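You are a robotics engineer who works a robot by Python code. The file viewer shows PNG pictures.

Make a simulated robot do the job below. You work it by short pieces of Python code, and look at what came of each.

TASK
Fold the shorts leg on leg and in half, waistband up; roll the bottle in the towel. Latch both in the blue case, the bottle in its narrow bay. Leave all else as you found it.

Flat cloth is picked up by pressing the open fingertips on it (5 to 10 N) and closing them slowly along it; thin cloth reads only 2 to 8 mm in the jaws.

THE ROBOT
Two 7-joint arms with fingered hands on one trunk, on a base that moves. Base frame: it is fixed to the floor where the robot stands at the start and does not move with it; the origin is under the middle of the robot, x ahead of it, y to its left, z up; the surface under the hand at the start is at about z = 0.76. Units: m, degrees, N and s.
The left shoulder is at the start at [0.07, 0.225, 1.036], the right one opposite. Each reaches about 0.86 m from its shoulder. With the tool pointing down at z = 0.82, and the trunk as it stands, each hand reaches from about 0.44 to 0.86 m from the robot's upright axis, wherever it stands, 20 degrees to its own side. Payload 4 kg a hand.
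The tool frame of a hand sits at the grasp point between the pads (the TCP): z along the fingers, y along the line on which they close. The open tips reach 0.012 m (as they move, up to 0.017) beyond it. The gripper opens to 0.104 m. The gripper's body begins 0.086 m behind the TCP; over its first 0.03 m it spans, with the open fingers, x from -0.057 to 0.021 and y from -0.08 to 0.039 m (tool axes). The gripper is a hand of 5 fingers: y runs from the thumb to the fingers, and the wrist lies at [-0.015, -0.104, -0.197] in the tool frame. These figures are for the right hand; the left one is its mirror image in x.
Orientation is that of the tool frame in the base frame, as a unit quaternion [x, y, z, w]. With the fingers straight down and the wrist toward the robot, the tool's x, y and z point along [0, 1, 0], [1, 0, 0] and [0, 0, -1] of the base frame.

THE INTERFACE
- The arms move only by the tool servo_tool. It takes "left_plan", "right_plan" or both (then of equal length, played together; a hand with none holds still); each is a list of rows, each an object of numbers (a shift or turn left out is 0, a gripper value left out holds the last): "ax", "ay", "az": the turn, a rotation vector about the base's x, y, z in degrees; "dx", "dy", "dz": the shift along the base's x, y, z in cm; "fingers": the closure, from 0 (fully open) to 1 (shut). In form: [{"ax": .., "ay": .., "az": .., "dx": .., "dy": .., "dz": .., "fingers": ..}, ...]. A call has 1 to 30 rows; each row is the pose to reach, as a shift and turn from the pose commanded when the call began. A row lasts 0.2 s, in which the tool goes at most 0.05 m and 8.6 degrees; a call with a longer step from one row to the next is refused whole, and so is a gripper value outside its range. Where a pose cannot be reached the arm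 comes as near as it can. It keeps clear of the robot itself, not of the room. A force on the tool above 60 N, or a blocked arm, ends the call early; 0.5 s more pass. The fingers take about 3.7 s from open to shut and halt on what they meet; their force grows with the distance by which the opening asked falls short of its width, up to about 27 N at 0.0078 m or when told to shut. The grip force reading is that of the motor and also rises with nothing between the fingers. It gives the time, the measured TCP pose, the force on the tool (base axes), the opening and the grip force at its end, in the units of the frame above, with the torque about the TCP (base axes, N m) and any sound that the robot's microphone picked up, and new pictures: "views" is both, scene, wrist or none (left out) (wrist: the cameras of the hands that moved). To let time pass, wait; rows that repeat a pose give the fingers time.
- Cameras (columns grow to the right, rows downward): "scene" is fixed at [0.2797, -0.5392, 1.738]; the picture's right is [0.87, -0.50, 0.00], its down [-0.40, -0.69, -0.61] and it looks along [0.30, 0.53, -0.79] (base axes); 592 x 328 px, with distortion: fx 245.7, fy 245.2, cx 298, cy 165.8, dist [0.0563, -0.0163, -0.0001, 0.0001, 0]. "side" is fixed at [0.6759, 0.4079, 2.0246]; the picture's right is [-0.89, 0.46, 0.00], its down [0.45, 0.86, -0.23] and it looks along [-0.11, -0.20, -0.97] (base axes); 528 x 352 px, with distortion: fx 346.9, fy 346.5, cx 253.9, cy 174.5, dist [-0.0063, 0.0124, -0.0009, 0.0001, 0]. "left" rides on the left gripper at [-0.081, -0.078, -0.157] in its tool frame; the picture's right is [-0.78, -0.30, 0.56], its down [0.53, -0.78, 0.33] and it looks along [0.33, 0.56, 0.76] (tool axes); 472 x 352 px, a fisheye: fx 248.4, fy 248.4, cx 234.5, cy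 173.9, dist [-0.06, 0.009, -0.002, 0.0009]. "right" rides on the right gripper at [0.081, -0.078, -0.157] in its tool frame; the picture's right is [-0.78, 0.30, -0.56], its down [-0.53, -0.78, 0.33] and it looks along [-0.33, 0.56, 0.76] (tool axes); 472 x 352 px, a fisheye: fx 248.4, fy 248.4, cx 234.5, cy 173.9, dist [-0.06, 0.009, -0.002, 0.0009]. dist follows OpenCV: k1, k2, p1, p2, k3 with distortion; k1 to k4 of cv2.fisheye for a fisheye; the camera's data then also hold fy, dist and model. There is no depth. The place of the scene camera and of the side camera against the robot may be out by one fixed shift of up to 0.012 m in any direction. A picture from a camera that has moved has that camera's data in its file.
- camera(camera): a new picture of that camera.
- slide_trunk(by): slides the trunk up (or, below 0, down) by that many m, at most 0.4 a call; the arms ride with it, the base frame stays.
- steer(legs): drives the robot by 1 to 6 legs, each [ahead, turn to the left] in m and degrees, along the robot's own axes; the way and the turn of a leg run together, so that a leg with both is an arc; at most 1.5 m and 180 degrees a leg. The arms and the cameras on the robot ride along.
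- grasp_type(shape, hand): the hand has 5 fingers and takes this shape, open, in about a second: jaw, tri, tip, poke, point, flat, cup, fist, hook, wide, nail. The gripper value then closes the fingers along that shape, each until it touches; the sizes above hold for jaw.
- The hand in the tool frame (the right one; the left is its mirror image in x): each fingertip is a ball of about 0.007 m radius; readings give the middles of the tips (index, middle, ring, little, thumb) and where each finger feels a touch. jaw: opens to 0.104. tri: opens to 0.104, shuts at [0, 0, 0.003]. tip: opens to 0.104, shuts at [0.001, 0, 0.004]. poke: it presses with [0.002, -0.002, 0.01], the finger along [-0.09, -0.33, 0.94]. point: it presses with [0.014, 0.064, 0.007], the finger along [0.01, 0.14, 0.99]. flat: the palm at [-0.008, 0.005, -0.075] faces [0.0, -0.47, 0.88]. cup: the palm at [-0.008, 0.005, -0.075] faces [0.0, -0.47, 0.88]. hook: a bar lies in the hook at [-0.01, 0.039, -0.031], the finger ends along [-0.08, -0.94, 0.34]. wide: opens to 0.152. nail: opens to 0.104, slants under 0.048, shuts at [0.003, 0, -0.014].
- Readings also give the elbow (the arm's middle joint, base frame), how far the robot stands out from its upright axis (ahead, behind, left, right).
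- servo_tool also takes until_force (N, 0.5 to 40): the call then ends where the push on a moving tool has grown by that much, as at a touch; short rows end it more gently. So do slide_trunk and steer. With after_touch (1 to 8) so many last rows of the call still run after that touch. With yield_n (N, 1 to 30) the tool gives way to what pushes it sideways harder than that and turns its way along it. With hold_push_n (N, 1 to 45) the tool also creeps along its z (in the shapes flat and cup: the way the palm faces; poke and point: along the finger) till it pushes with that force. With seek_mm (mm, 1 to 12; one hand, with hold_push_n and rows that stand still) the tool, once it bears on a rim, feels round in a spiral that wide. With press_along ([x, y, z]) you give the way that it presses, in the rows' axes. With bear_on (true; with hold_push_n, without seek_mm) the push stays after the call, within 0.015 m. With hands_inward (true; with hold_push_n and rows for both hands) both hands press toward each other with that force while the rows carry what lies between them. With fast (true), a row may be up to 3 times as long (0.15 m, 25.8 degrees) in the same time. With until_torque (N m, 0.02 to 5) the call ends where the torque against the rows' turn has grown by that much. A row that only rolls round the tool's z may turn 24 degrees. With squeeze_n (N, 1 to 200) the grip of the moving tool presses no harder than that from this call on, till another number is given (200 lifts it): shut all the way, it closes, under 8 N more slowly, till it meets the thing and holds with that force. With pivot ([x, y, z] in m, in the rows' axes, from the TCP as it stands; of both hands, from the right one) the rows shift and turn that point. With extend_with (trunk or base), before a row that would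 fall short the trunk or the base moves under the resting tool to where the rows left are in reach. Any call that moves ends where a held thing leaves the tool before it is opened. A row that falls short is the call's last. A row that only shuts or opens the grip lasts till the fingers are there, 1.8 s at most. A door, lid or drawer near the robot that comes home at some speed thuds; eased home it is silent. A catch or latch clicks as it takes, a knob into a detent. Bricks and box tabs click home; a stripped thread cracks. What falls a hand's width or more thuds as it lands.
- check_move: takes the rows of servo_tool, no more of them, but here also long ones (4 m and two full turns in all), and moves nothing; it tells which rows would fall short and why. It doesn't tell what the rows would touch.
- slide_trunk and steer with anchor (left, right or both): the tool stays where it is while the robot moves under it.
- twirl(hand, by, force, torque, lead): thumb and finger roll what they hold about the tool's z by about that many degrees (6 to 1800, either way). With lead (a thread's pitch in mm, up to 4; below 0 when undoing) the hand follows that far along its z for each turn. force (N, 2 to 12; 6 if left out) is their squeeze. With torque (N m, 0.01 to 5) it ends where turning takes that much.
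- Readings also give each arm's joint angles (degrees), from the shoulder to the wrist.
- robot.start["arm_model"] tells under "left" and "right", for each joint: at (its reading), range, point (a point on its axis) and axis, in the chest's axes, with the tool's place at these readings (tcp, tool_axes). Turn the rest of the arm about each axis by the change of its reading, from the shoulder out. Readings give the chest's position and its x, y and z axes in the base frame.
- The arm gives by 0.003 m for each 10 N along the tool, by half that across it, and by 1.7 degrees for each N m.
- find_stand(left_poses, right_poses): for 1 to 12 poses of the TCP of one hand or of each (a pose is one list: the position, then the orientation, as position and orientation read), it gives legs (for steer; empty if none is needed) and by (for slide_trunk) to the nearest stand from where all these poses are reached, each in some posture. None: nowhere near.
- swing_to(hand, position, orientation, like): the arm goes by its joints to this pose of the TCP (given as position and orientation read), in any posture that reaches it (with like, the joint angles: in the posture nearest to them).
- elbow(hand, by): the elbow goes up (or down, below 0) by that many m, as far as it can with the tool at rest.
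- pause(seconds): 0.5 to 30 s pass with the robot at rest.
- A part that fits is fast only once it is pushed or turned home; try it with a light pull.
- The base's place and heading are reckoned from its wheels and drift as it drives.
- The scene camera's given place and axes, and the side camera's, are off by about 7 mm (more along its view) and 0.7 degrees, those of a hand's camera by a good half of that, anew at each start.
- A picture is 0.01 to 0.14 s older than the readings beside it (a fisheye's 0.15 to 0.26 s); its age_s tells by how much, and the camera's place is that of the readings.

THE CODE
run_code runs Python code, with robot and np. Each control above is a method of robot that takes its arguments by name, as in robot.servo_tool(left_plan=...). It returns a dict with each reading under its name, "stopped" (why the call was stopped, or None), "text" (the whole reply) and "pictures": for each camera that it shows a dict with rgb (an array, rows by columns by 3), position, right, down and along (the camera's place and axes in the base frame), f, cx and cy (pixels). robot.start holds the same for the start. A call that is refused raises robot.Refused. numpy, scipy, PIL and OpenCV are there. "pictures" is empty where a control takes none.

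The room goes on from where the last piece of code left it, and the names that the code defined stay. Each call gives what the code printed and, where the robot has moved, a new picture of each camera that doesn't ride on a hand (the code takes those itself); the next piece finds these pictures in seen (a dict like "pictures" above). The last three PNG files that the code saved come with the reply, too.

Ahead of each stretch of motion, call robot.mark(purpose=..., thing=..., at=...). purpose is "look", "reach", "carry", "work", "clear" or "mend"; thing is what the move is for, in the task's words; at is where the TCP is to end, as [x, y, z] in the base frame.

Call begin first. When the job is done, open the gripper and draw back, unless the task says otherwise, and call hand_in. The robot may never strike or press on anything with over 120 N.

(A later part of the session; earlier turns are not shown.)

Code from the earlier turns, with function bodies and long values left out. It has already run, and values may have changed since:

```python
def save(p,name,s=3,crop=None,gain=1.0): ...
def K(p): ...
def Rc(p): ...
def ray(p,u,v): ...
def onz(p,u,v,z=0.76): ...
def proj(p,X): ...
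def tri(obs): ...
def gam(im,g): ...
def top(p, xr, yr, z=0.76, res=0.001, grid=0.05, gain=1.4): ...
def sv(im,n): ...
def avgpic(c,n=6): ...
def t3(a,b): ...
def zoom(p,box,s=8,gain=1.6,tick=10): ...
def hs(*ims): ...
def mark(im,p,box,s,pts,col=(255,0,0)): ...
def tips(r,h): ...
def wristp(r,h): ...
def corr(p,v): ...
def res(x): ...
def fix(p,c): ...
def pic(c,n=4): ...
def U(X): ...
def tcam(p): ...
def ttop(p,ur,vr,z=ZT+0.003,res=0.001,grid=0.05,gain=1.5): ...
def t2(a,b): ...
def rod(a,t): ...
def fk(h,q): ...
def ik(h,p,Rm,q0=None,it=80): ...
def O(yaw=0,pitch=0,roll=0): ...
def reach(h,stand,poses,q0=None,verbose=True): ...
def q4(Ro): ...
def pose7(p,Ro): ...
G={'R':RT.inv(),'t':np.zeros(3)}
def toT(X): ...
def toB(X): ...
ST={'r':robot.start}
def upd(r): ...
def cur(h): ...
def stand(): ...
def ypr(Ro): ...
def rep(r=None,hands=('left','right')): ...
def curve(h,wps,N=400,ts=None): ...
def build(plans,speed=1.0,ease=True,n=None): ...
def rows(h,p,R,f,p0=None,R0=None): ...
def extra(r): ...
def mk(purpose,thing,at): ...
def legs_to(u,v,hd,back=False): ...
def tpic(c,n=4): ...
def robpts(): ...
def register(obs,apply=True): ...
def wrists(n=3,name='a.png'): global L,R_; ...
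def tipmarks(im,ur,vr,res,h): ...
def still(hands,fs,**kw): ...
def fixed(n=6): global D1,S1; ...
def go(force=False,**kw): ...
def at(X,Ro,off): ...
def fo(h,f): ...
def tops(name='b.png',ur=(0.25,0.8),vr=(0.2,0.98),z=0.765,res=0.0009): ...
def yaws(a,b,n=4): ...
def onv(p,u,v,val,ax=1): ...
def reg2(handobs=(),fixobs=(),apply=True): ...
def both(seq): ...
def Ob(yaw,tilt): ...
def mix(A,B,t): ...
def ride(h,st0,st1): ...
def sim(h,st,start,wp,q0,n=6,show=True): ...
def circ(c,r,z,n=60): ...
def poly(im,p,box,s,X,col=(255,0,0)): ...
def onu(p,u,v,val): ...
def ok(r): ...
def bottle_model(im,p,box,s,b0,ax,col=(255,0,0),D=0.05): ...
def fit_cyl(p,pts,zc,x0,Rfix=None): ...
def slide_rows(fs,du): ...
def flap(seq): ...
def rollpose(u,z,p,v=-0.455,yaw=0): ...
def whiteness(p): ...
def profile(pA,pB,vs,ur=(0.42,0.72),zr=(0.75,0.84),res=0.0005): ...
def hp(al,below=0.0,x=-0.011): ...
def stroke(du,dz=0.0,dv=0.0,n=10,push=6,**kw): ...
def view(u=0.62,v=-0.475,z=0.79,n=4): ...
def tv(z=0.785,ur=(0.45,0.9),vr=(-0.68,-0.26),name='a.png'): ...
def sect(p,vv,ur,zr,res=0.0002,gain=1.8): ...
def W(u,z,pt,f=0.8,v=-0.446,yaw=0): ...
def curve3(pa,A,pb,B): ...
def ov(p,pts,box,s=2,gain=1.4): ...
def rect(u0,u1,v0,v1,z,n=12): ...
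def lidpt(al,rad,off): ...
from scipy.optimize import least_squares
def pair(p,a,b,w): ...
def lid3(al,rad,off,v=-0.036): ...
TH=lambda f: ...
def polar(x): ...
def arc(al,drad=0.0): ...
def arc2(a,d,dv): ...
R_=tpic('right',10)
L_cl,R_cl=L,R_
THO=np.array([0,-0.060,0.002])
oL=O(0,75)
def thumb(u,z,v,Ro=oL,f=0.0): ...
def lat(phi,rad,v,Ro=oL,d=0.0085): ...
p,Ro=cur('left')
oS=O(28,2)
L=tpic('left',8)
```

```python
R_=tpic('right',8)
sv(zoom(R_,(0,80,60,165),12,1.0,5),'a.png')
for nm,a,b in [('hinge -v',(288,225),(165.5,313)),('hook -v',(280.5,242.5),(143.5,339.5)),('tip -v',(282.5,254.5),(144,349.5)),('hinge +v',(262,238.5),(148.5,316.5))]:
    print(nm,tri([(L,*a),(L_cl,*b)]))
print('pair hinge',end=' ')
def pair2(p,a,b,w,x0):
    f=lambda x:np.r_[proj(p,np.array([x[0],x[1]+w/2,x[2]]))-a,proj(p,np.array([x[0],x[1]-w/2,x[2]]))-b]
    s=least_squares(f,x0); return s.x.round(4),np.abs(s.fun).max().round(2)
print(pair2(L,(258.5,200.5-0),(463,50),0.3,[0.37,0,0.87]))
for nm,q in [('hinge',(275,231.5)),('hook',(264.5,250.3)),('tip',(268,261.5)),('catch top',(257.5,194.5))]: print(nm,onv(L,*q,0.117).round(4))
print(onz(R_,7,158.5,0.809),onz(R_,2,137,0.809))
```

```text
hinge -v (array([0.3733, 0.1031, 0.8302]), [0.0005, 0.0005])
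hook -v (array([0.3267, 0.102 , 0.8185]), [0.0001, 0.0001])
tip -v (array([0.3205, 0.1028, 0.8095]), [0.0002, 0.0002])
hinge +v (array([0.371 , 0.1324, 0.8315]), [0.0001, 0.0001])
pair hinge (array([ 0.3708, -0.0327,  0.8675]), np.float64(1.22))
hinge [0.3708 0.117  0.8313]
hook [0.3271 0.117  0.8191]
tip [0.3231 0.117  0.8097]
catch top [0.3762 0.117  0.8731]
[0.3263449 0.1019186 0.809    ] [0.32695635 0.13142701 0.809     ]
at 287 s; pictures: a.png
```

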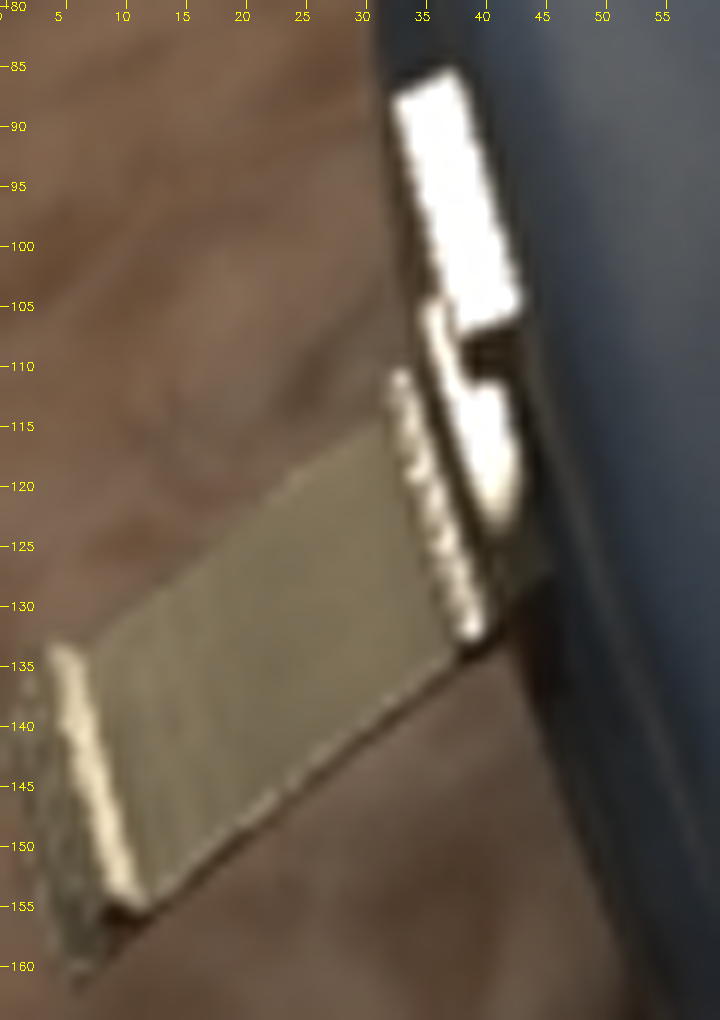

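```python
mk('work','steady the lid of the blue case',(0.461,-0.079,0.90))
r=ok(go(right=[((0.461,-0.079,0.904),oS,0.7)],n=1,quiet=True))
r=still(['right'],[0.7]*4,hold_push_n=15,bear_on=True)
mk('work','the left latch',lat(90,0.043,0.117)[0])
r=go(left=[thumb(0.314,0.788,0.117),thumb(0.331,0.791,0.117),lat(-10,0.046,0.117),lat(10,0.046,0.117),lat(30,0.045,0.117),lat(50,0.044,0.117),lat(68,0.043,0.117)],n=13)
rep(r,['right'])
wrists(); L=tpic('left',8); print(ST['r']['left_fingertips']); sv(zoom(L,(200,200,380,352),6,2.2,10),'b.png')
```

```text
t 289.0 stopped: None stand [-0.138 -0.09   0.071  1.19 ] [('right_touch', [None, None, None, None, [0.0034, -0.0267, 0.0123]])]
  right [ 0.4611 -0.0787  0.9035] ypr [28.2  2.3 -0. ] F [-2.7 -1.6 14.3] w 0.0318 grip 0.0 elbow [ 0.2  -0.39  1.  ] q [53, 15, -55, 90, 34, -74, 28]
   >> right joints allow a turn about the tool's z of: [80.0, -110.0]
t 292.7 stopped: None stand [-0.138 -0.09   0.171  1.191] [('left_touch', [None, None, None, None, [-0.0003, -0.0543, 0.0078]]), ('right_touch', [None, None, None, None, [0.0035, -0.0265, 0.0124]])]
  left [0.3629 0.1171 0.9253] ypr [ 0.  75.  -0.1] F [-1.4  1.5 -0.5] w 0.1011 grip 0.0 elbow [0.09 0.39 1.04] q [48, 53, -107, 114, -74, -92, 122]
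   >> left joints allow a turn about the tool's z of: [260.0, -170.0]
t 292.7 stopped: None stand [-0.138 -0.09   0.171  1.191] [('left_touch', [None, None, None, None, [-0.0003, -0.0543, 0.0078]]), ('right_touch', [None, None, None, None, [0.0035, -0.0265, 0.0124]])]
  right [ 0.4606 -0.0786  0.9039] ypr [28.2  2.3 -0. ] F [-2.4 -3.2 15.9] w 0.0291 grip 0.1 elbow [ 0.2  -0.39  1.  ] q [53, 15, -55, 90, 34, -75, 28]
[[-0.0052, 0.0582, 0.003], [0.0108, 0.0587, 0.0039], [0.0277, 0.0605, 0.0007], [0.0427, 0.0571, -0.0192], [-0.0002, -0.0585, 0.0025]]
at 293 s; pictures: scene, side, a.png, b.png
```

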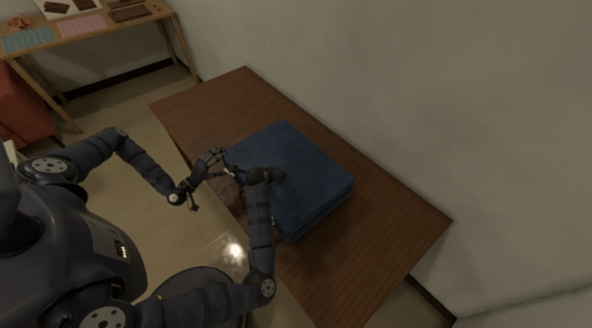

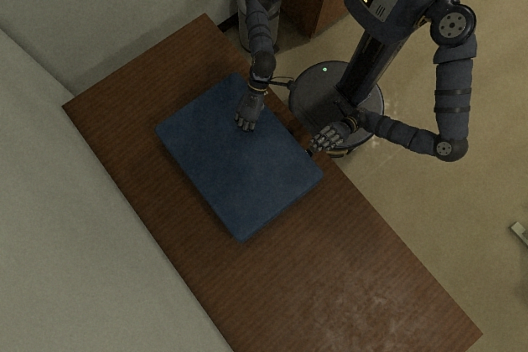

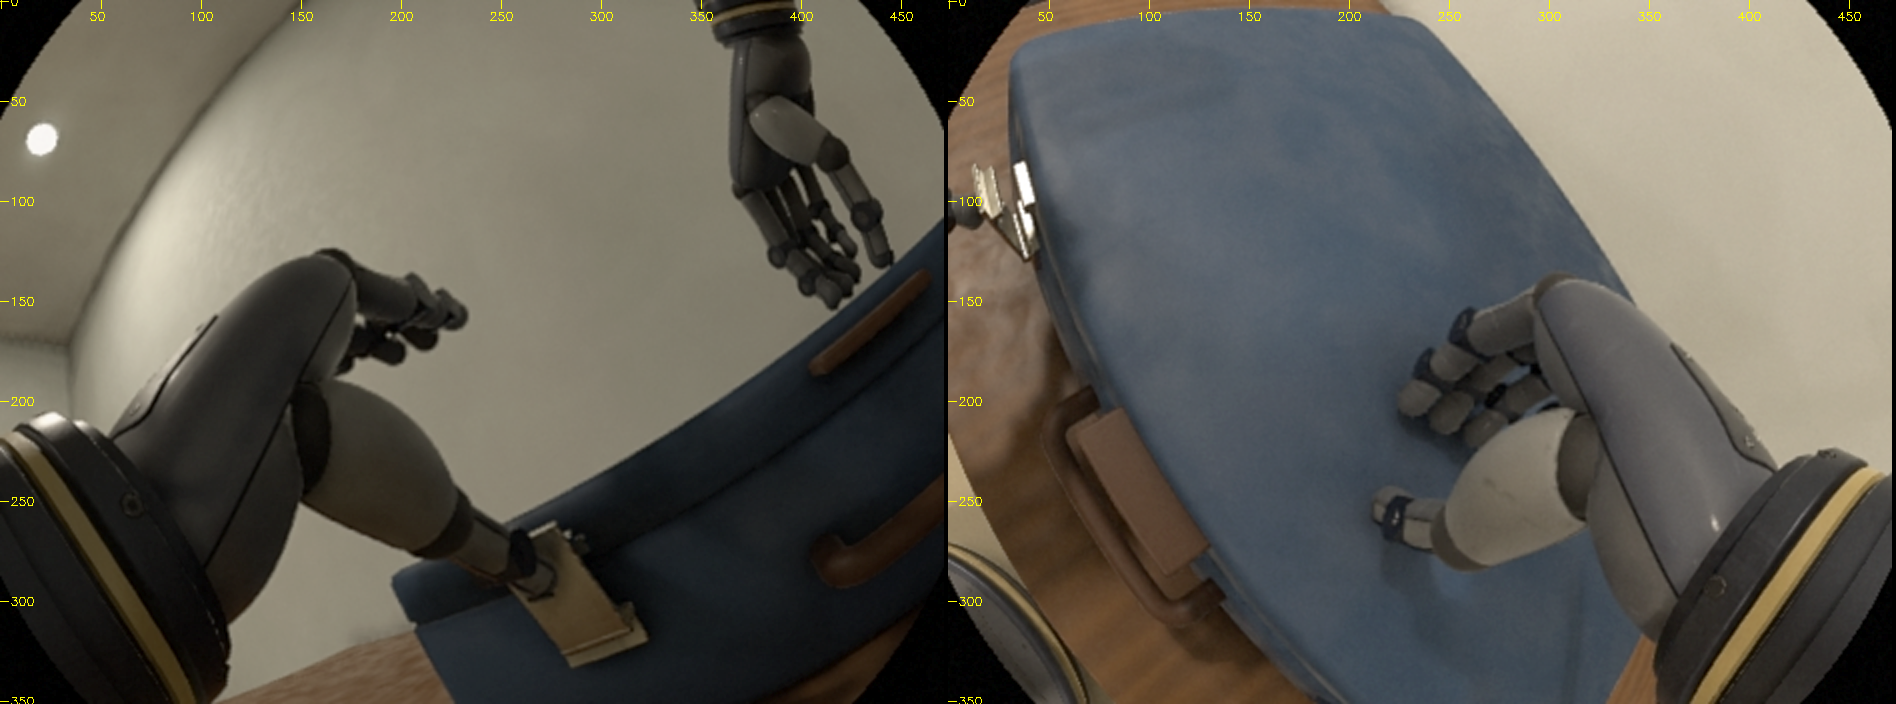

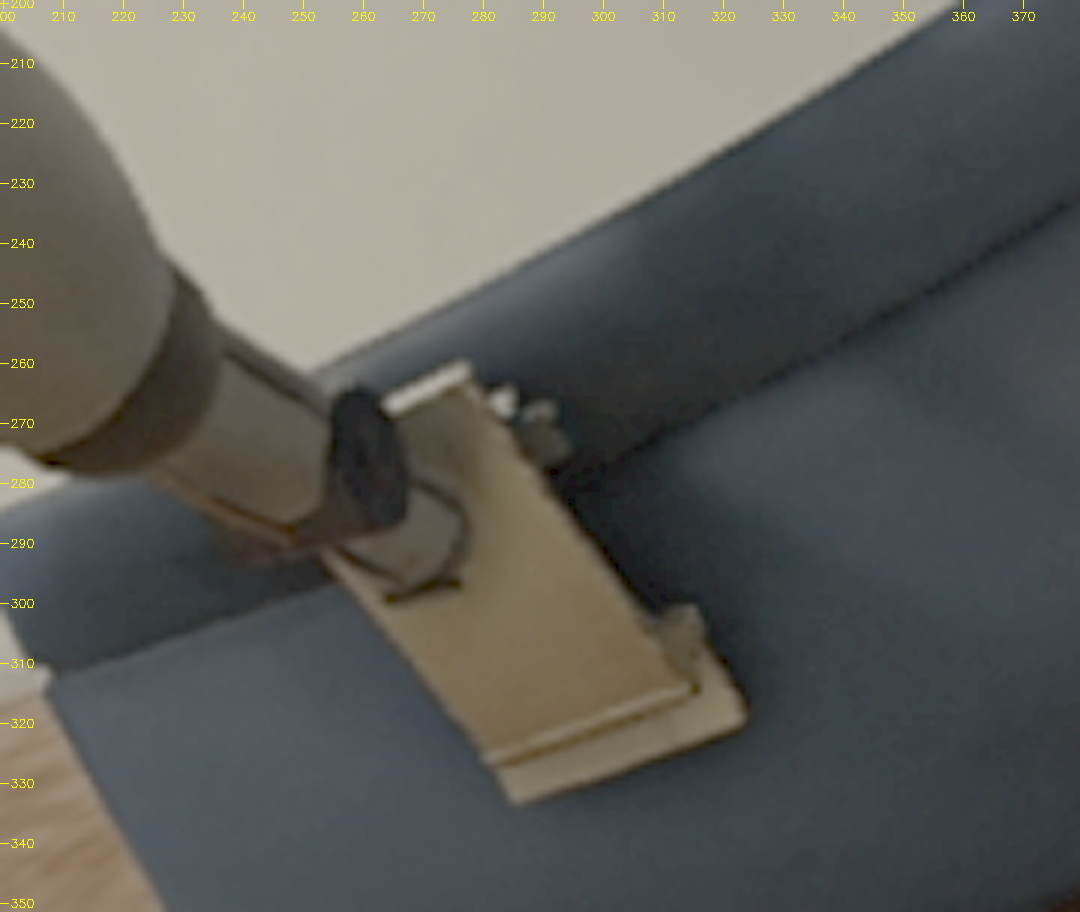

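```python
r=go(left=[lat(80,0.043,0.117),thumb(0.3635,0.873,0.117),thumb(0.369,0.8735,0.117)],n=8,until_force=20)
rep(r,['right'])
print([l for l in r['text'].split('\n') if 'sound' in l.lower() or 'click' in l.lower() or 'heard' in l.lower()])
print(ST['r']['left_fingertips'],[toT(x).round(4) for x in tips(r,'left')][4])
wrists(); L=tpic('left',8); R_=tpic('right',8); sv(hs(zoom(L,(220,230,360,352),7,2.2,10),zoom(R_,(0,60,70,145),10,1.0,5)),'b.png')
```

```text
t 294.8 stopped: None stand [-0.138 -0.09   0.171  1.191] [('left_touch', [None, None, None, None, [0.001, -0.06, 0.0052]]), ('right_touch', [None, None, None, None, [0.0031, -0.0261, 0.0117]])]
  left [0.3787 0.1162 0.9317] ypr [-0.  74.1  0.3] F [-9.5  0.7  1.2] w 0.1034 grip 0.0 elbow [0.09 0.39 1.05] q [50, 53, -106, 114, -72, -89, 121]
   >> left joints allow a turn about the tool's z of: [270.0, -170.0]
t 294.8 stopped: None stand [-0.138 -0.09   0.171  1.191] [('left_touch', [None, None, None, None, [0.001, -0.06, 0.0052]]), ('right_touch', [None, None, None, None, [0.0031, -0.0261, 0.0117]])]
  right [ 0.4603 -0.079   0.9034] ypr [28.2  2.4 -0.1] F [-0.8 -3.5 14.6] w 0.0315 grip 0.1 elbow [ 0.2  -0.39  1.  ] q [53, 15, -55, 90, 33, -74, 28]
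[]
[[-0.0052, 0.0582, 0.003], [0.0108, 0.0587, 0.0039], [0.0277, 0.0605, 0.0007], [0.0427, 0.0571, -0.0192], [0.0006, -0.0621, 0.001]] [0.3626 0.1171 0.8717]
at 295 s; pictures: scene, side, a.png, b.png
```

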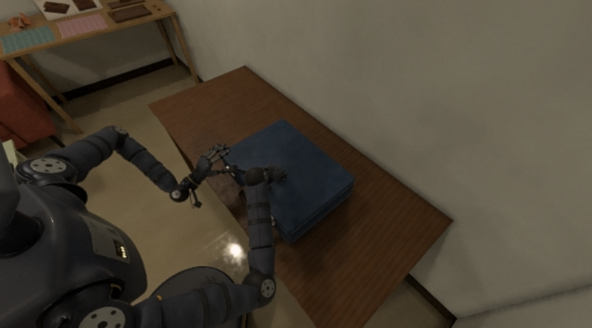

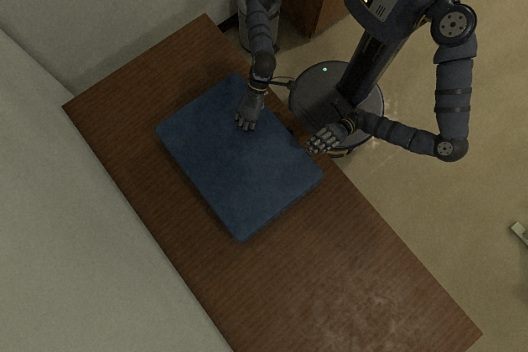

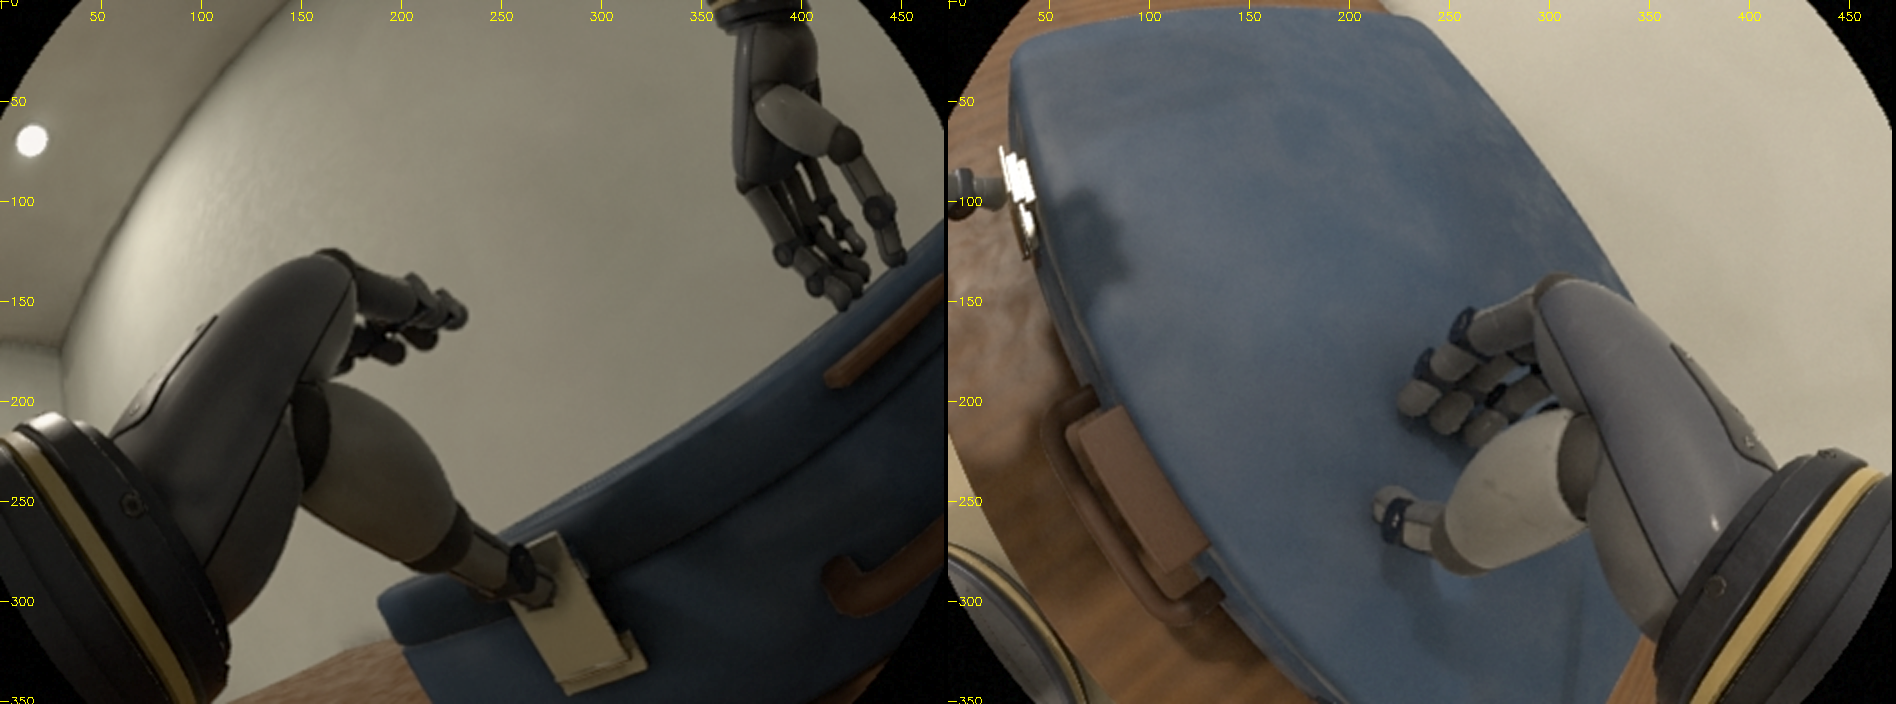

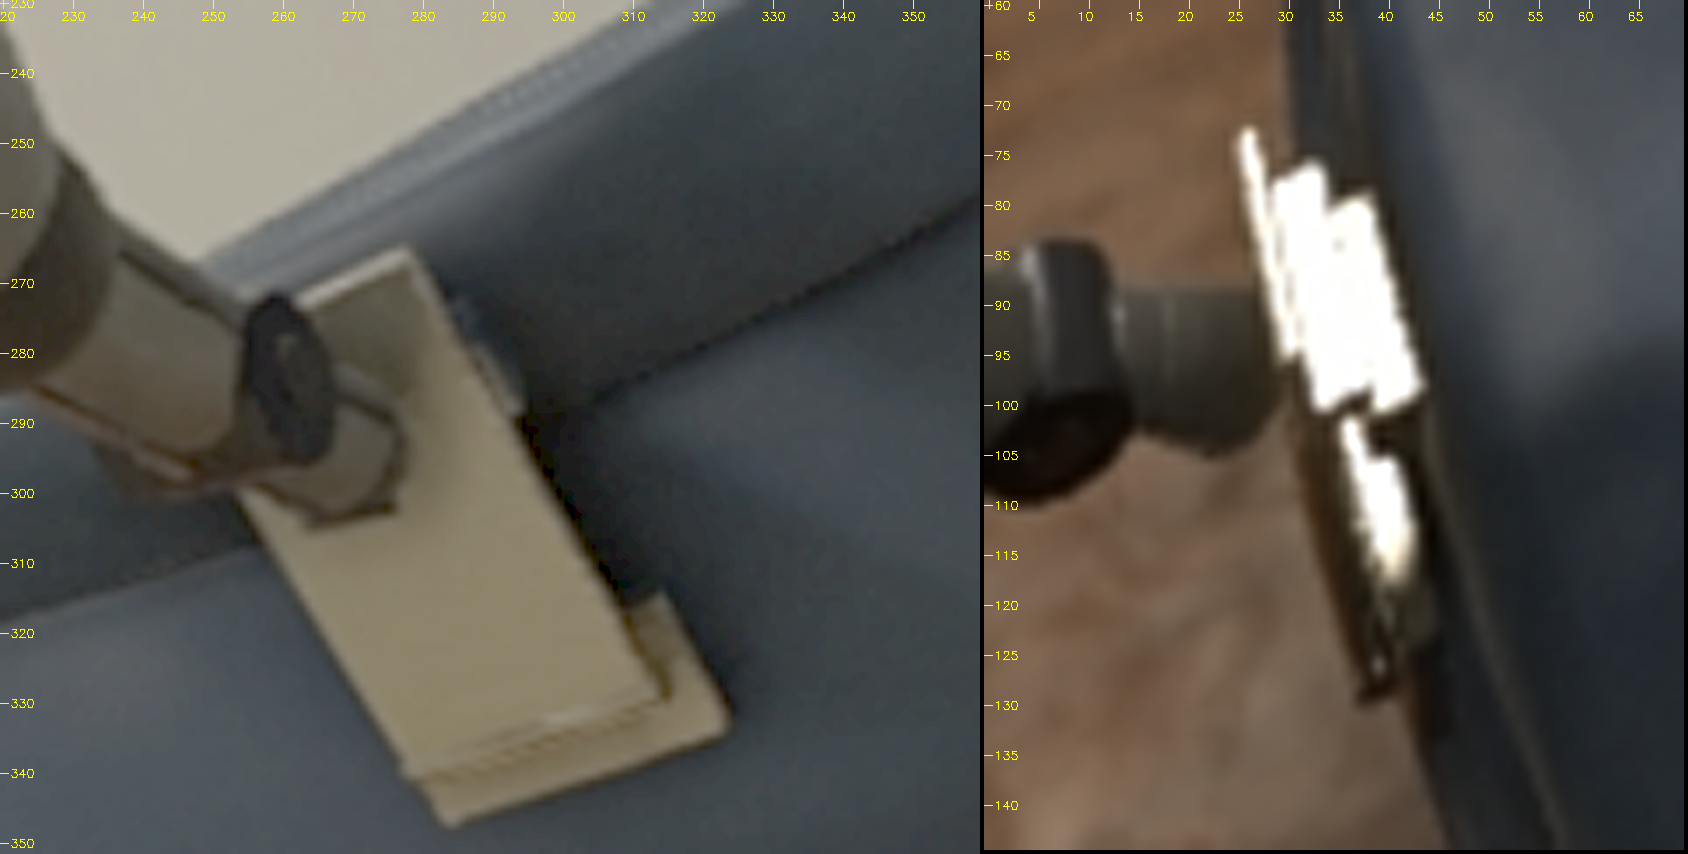

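```python
def push(h,du,dz=0.0,n=6,**kw):
    rws=[]
    for t in np.linspace(0,1,n+1)[1:]:
        x=G['R'].inv().apply([du*t,0,dz*t])*100; rws.append(dict(dx=float(x[0]),dy=float(x[1]),dz=float(x[2])))
    r=upd(robot.servo_tool(**{h+'_plan':rws},**kw)); rep(r); extra(r)
    print(r[h+'_fingertips'][4],toT(tips(r,h)[4]).round(4)); return r
r=push('left',0.008,0.0,n=6,until_force=20)
L=tpic('left',8); R_=tpic('right',8); sv(hs(zoom(L,(220,230,360,352),7,2.2,10),zoom(R_,(0,60,70,145),10,0.7,5)),'b.png')
```

```text
t 296.5 stopped: None stand [-0.138 -0.09   0.171  1.191] [('left_touch', [None, None, None, None, [0.0007, -0.0598, 0.005]]), ('right_touch', [None, None, None, None, [0.0039, -0.0257, 0.0121]]), ('heard', 'click')]
  left [0.383  0.1162 0.9315] ypr [-0.2 73.1  0.3] F [-17.    1.3   1.9] w 0.1034 grip 0.0 elbow [0.09 0.39 1.05] q [50, 53, -105, 114, -70, -88, 121]
  right [ 0.4602 -0.0792  0.9033] ypr [28.2  2.5 -0.2] F [ 0.5 -3.3 14.4] w 0.0322 grip 0.1 elbow [ 0.2  -0.39  1.  ] q [53, 15, -55, 90, 33, -74, 28]
   >> left joints allow a turn about the tool's z of: [270.0, -170.0]
   >> heard: click
[0.0006, -0.0621, 0.001] [0.3659 0.1172 0.8718]
at 296 s; pictures: scene, side, b.png
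```

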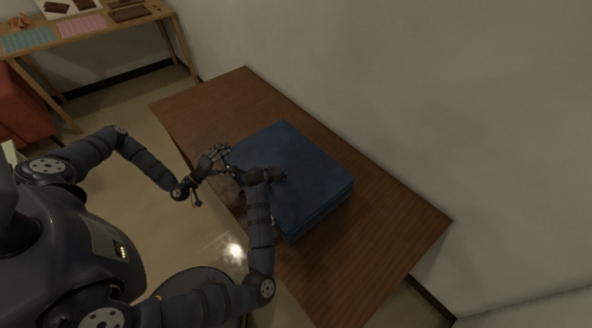

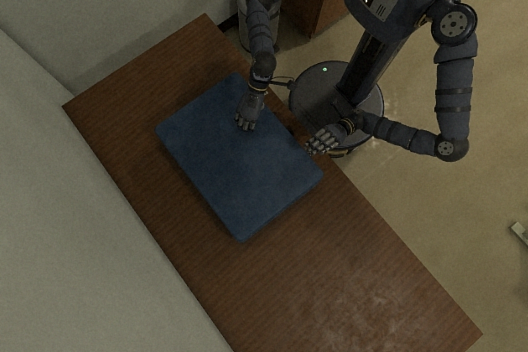

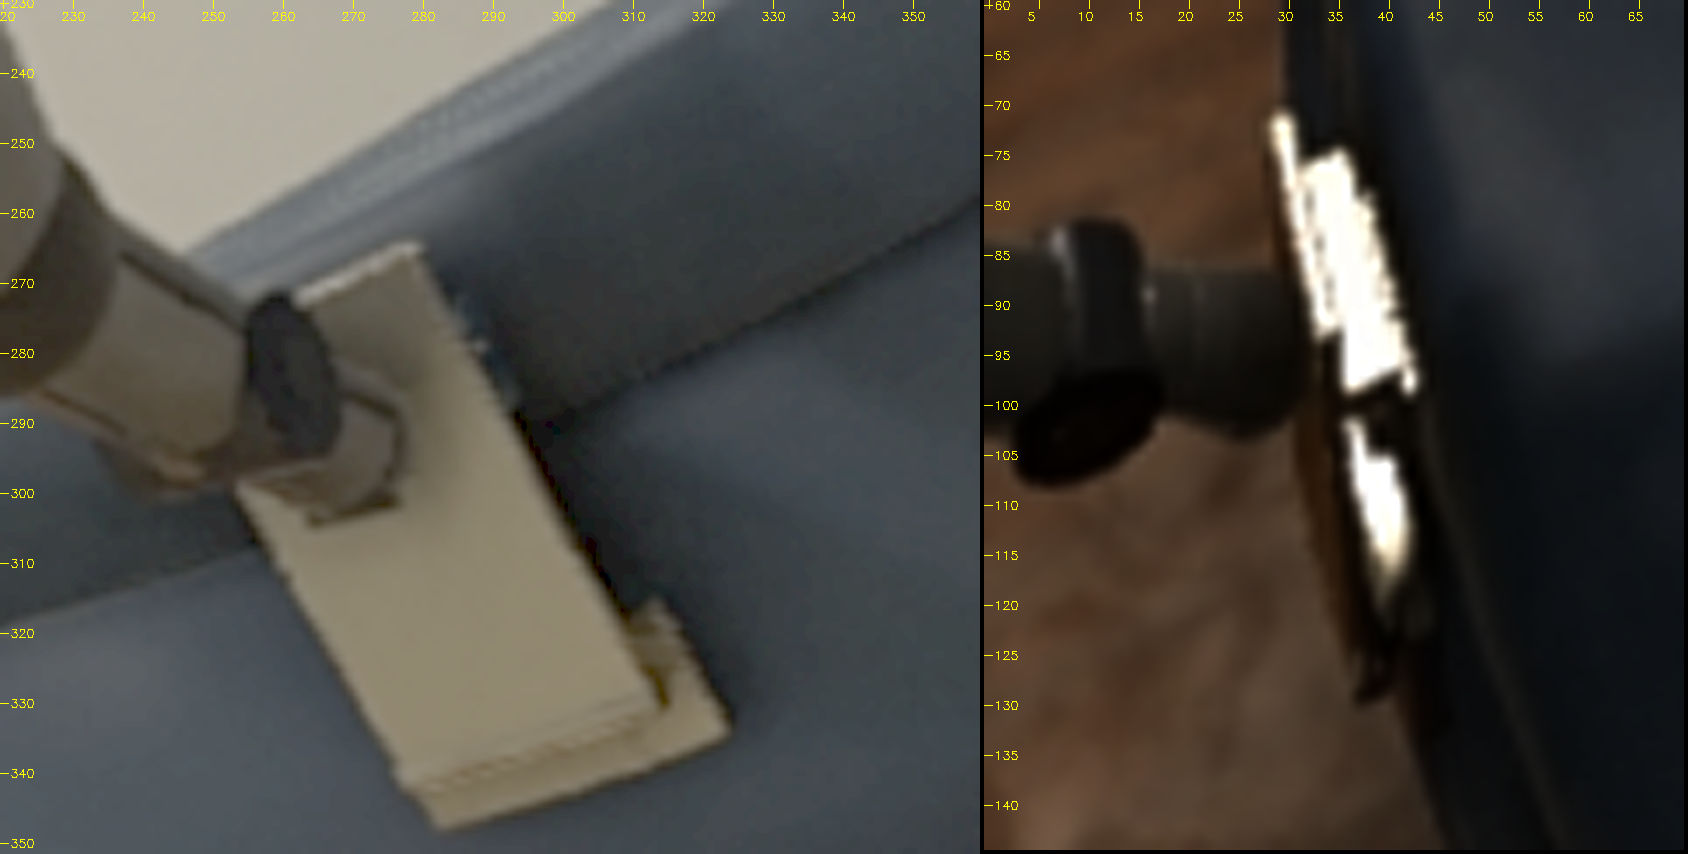

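```python
oS2=O(-28,2)
mk('reach','the right latch',thumb(0.297,0.790,-0.186)[0])
r=ok(go(left=[((0.362,0.116,0.937),O(0,73),0.0),((0.378,0.095,0.978),O(-5,50),0.25),((0.435,0.025,0.96),O(-20,18),0.55),((0.46,-0.025,0.908),oS2,0.7)],
        right=[((0.455,-0.09,0.935),O(26,6),0.62),((0.41,-0.145,0.96),O(16,26),0.45),((0.335,-0.182,0.93),O(4,57),0.18),thumb(0.297,0.791,-0.186)]))
wrists(); L=tpic('left',8); R_=tpic('right',8); print(ST['r']['right_fingertips'],toT(tips(r,'right')[4]).round(4)); sv(zoom(R_,(130,150,310,330),6,2.0,10),'b.png')
```

```text
t 300.5 stopped: None stand [-0.138 -0.09   0.171  1.19 ] []
  left [ 0.4679 -0.0242  0.9079] ypr [-27.8   3.9   0.1] F [-0.5 -1.   2.2] w 0.0296 grip 0.1 elbow [0.22 0.3  1.19] q [92, 33, -108, 96, 55, -42, 54]
  right [ 0.312  -0.1861  0.8391] ypr [ 0.1 74.7  0.3] F [-2.1 -3.1  2.8] w 0.104 grip 0.1 elbow [-0.05 -0.46  0.89] q [2, 29, -64, 99, -105, -72, 116]
   >> left joints allow a turn about the tool's z of: [20.0, -160.0]
   >> right joints allow a turn about the tool's z of: [110.0, -260.0]
[[0.0055, 0.0591, 0.0028], [-0.0111, 0.0592, 0.0039], [-0.0279, 0.0588, -0.0002], [-0.0423, 0.0572, -0.0185], [0.0002, -0.0589, 0.0019]] [ 0.2984 -0.1856  0.7818]
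at 301 s; pictures: scene, side, a.png, b.png
```

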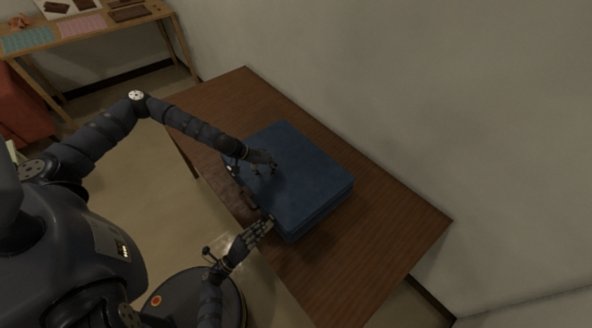

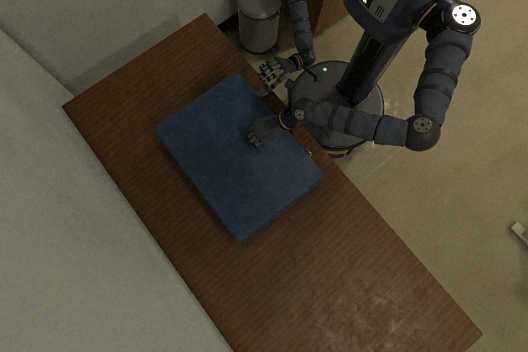

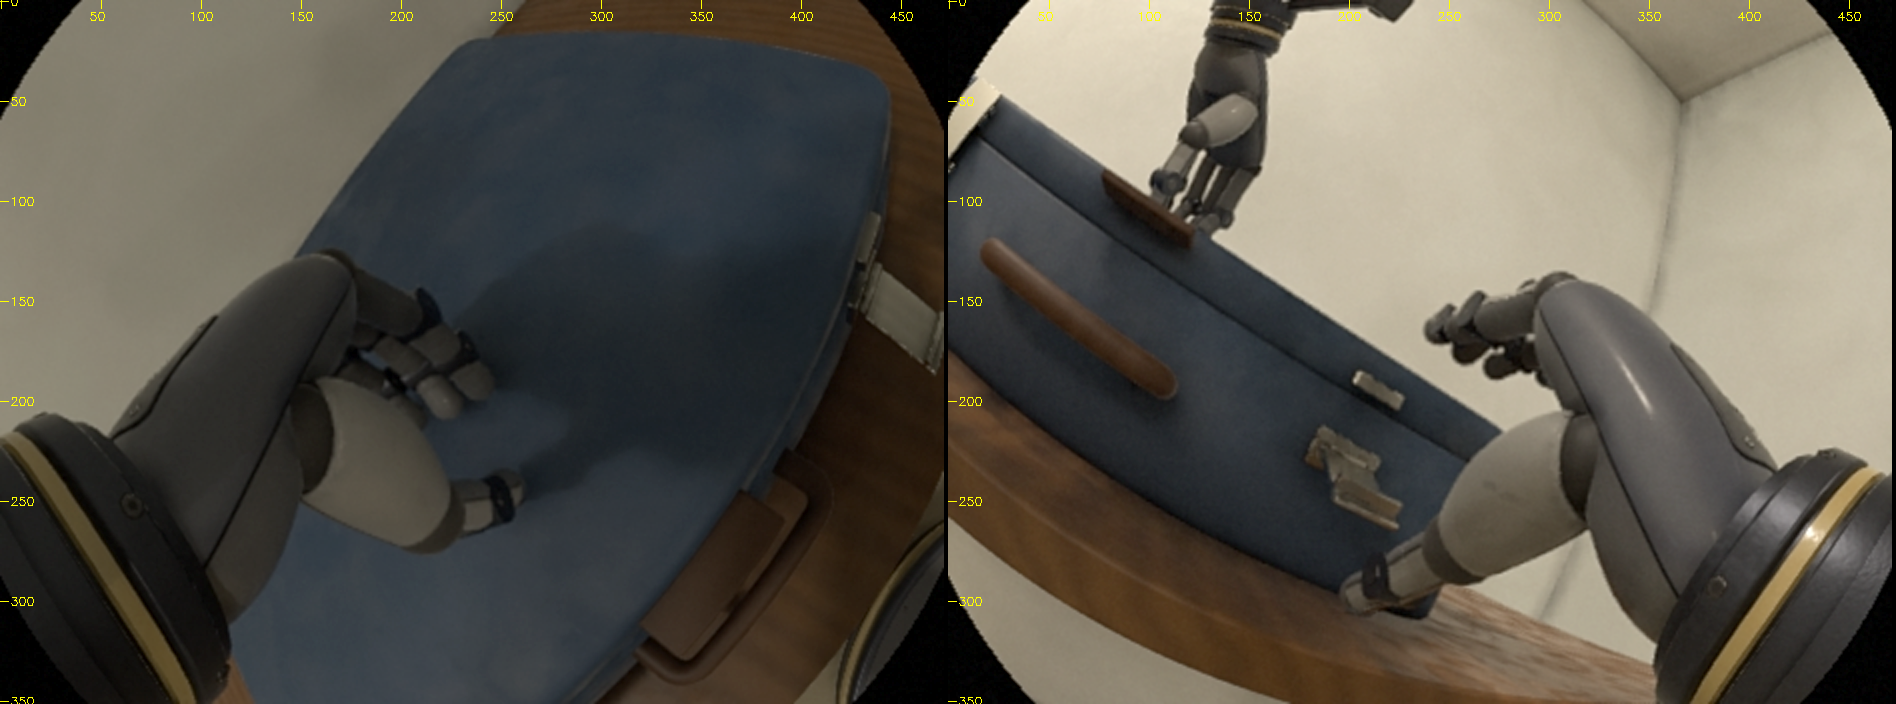

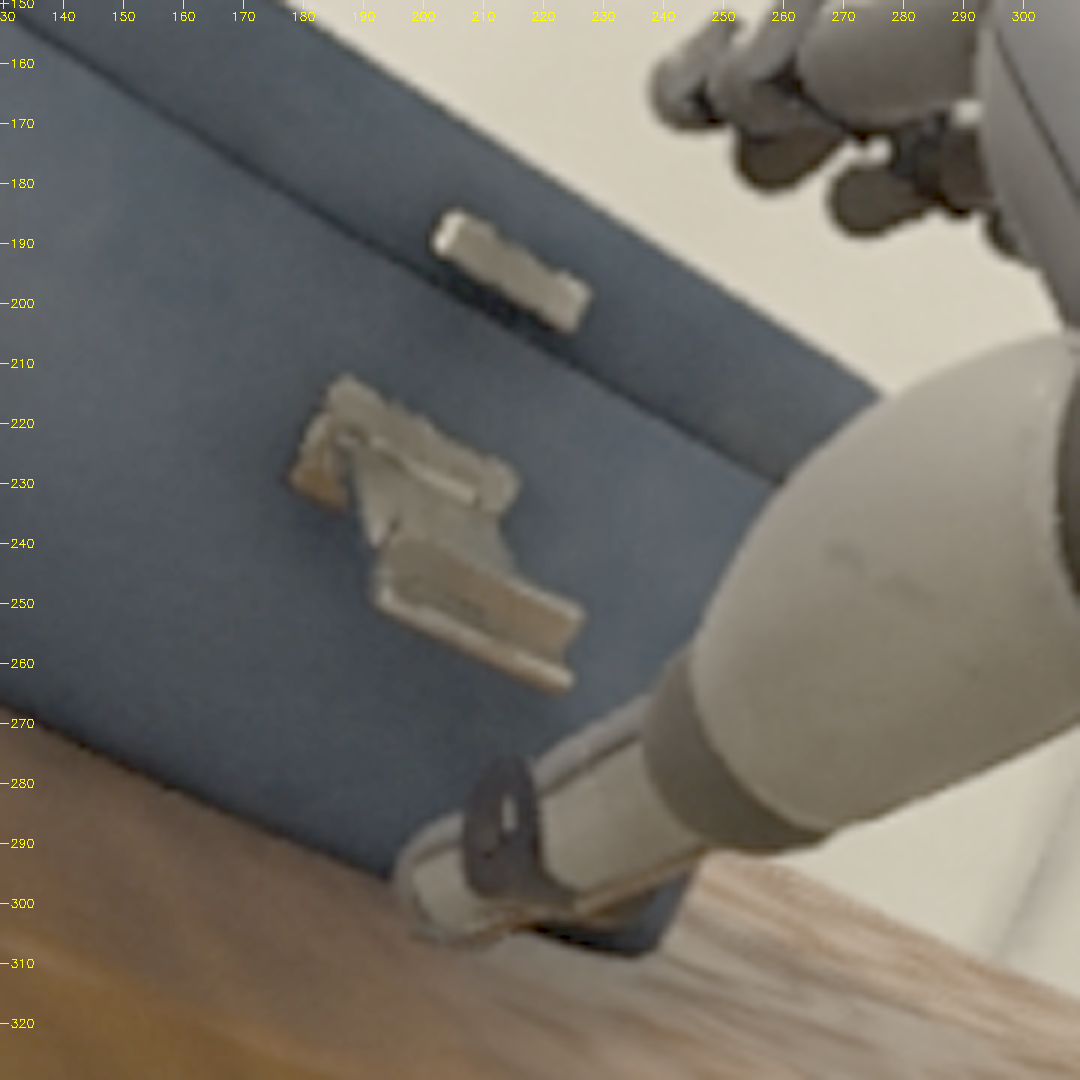

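```python
for nm,q in [('hinge',(199,227.5)),('tip',(208,256)),('catch top',(216,190.5))]: print(nm,onv(R_,*q,-0.186).round(4))
print(tri([(R_,192,249.5),(L_cl,466,211.5)]),tri([(R_,224,263),(R_cl,43,157.3)]))
tipR=onv(R_,208,256,-0.186)
assert abs(tipR[0]-0.321)<0.006 and abs(tipR[2]-0.809)<0.004
mk('work','steady the lid of the blue case',(0.467,-0.024,0.903))
r=ok(go(left=[((0.467,-0.024,0.904),oS2,0.7)],n=1,quiet=True))
r=still(['left'],[0.7]*4,hold_push_n=15,bear_on=True)
V=-0.186
mk('work','the right latch',lat(90,0.043,V)[0])
r=ok(go(right=[thumb(0.315,0.785,V),thumb(0.331,0.791,V),lat(-10,0.046,V),lat(10,0.046,V),lat(30,0.045,V),lat(50,0.044,V),lat(68,0.043,V),lat(78,0.043,V)],n=14))
print(toT(tips(r,'right')[4]).round(4))
if abs(G['R'].apply(r['right_wrist_force'])[0])<9:
    r=go(right=[thumb(0.3635,0.873,V),thumb(0.3755,0.8735,V)],n=8,until_force=24,ease=False)
    print(toT(tips(r,'right')[4]).round(4))
rep(r,['left'])
wrists(); L=tpic('left',8); R_=tpic('right',8); sv(hs(zoom(R_,(120,230,260,352),7,2.0,10),zoom(L,(405,85,472,170),10,1.3,5)),'b.png')
```

```text
hinge [ 0.3749 -0.186   0.8315]
tip [ 0.324  -0.186   0.8096]
catch top [ 0.3806 -0.186   0.8752]
(array([ 0.3207, -0.1704,  0.8086]), [0.0003, 0.0003]) (array([ 0.3203, -0.2002,  0.8098]), [0.0004, 0.0004])
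t 302.1 stopped: None stand [-0.138 -0.09   0.171  1.19 ] [('left_touch', [None, None, None, None, [-0.0029, -0.0268, 0.0127]])]
  left [ 0.4669 -0.0247  0.9036] ypr [-28.    1.6   0.1] F [-0.7 -0.6 14.4] w 0.0307 grip 0.0 elbow [0.22 0.29 1.19] q [92, 31, -109, 94, 59, -43, 52]
   >> left joints allow a turn about the tool's z of: [20.0, -150.0]
t 306.1 stopped: None stand [-0.138 -0.09   0.171  1.19 ] [('left_touch', [None, None, None, None, [-0.004, -0.0277, 0.0123]])]
  right [ 0.3688 -0.186   0.9289] ypr [ 0.1 75.  -0.4] F [-2.9 -3.3  0.5] w 0.1022 grip 0.0 elbow [-0.01 -0.46  0.9 ] q [8, 29, -57, 111, -93, -61, 103]
   >> right joints allow a turn about the tool's z of: [100.0, -280.0]
[ 0.3539 -0.1865  0.8703]
t 308.2 stopped: None stand [-0.138 -0.09   0.071  1.19 ] [('left_touch', [None, None, None, None, [-0.0033, -0.0258, 0.0122]]), ('right_touch', [None, None, None, None, [-0.0007, -0.0619, 0.0056]]), ('heard', 'click')]
  right [ 0.3814 -0.1847  0.9321] ypr [-0.3 73.5  0.3] F [-17.4  -3.5   3.7] w 0.104 grip 0.1 elbow [-0.01 -0.46  0.9 ] q [9, 28, -55, 110, -89, -60, 101]
   >> right joints allow a turn about the tool's z of: [90.0, -280.0]
   >> heard: click
[ 0.3633 -0.1848  0.8708]
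t 308.2 stopped: None stand [-0.138 -0.09   0.071  1.19 ] [('left_touch', [None, None, None, None, [-0.0033, -0.0258, 0.0122]]), ('right_touch', [None, None, None, None, [-0.0007, -0.0619, 0.0056]]), ('heard', 'click')]
  left [ 0.4658 -0.0242  0.9038] ypr [-28.    1.9   0.3] F [ 1.   0.3 13.3] w 0.0302 grip 0.0 elbow [0.22 0.29 1.19] q [92, 31, -109, 94, 59, -43, 52]
at 308 s; pictures: scene, side, a.png, b.png
```

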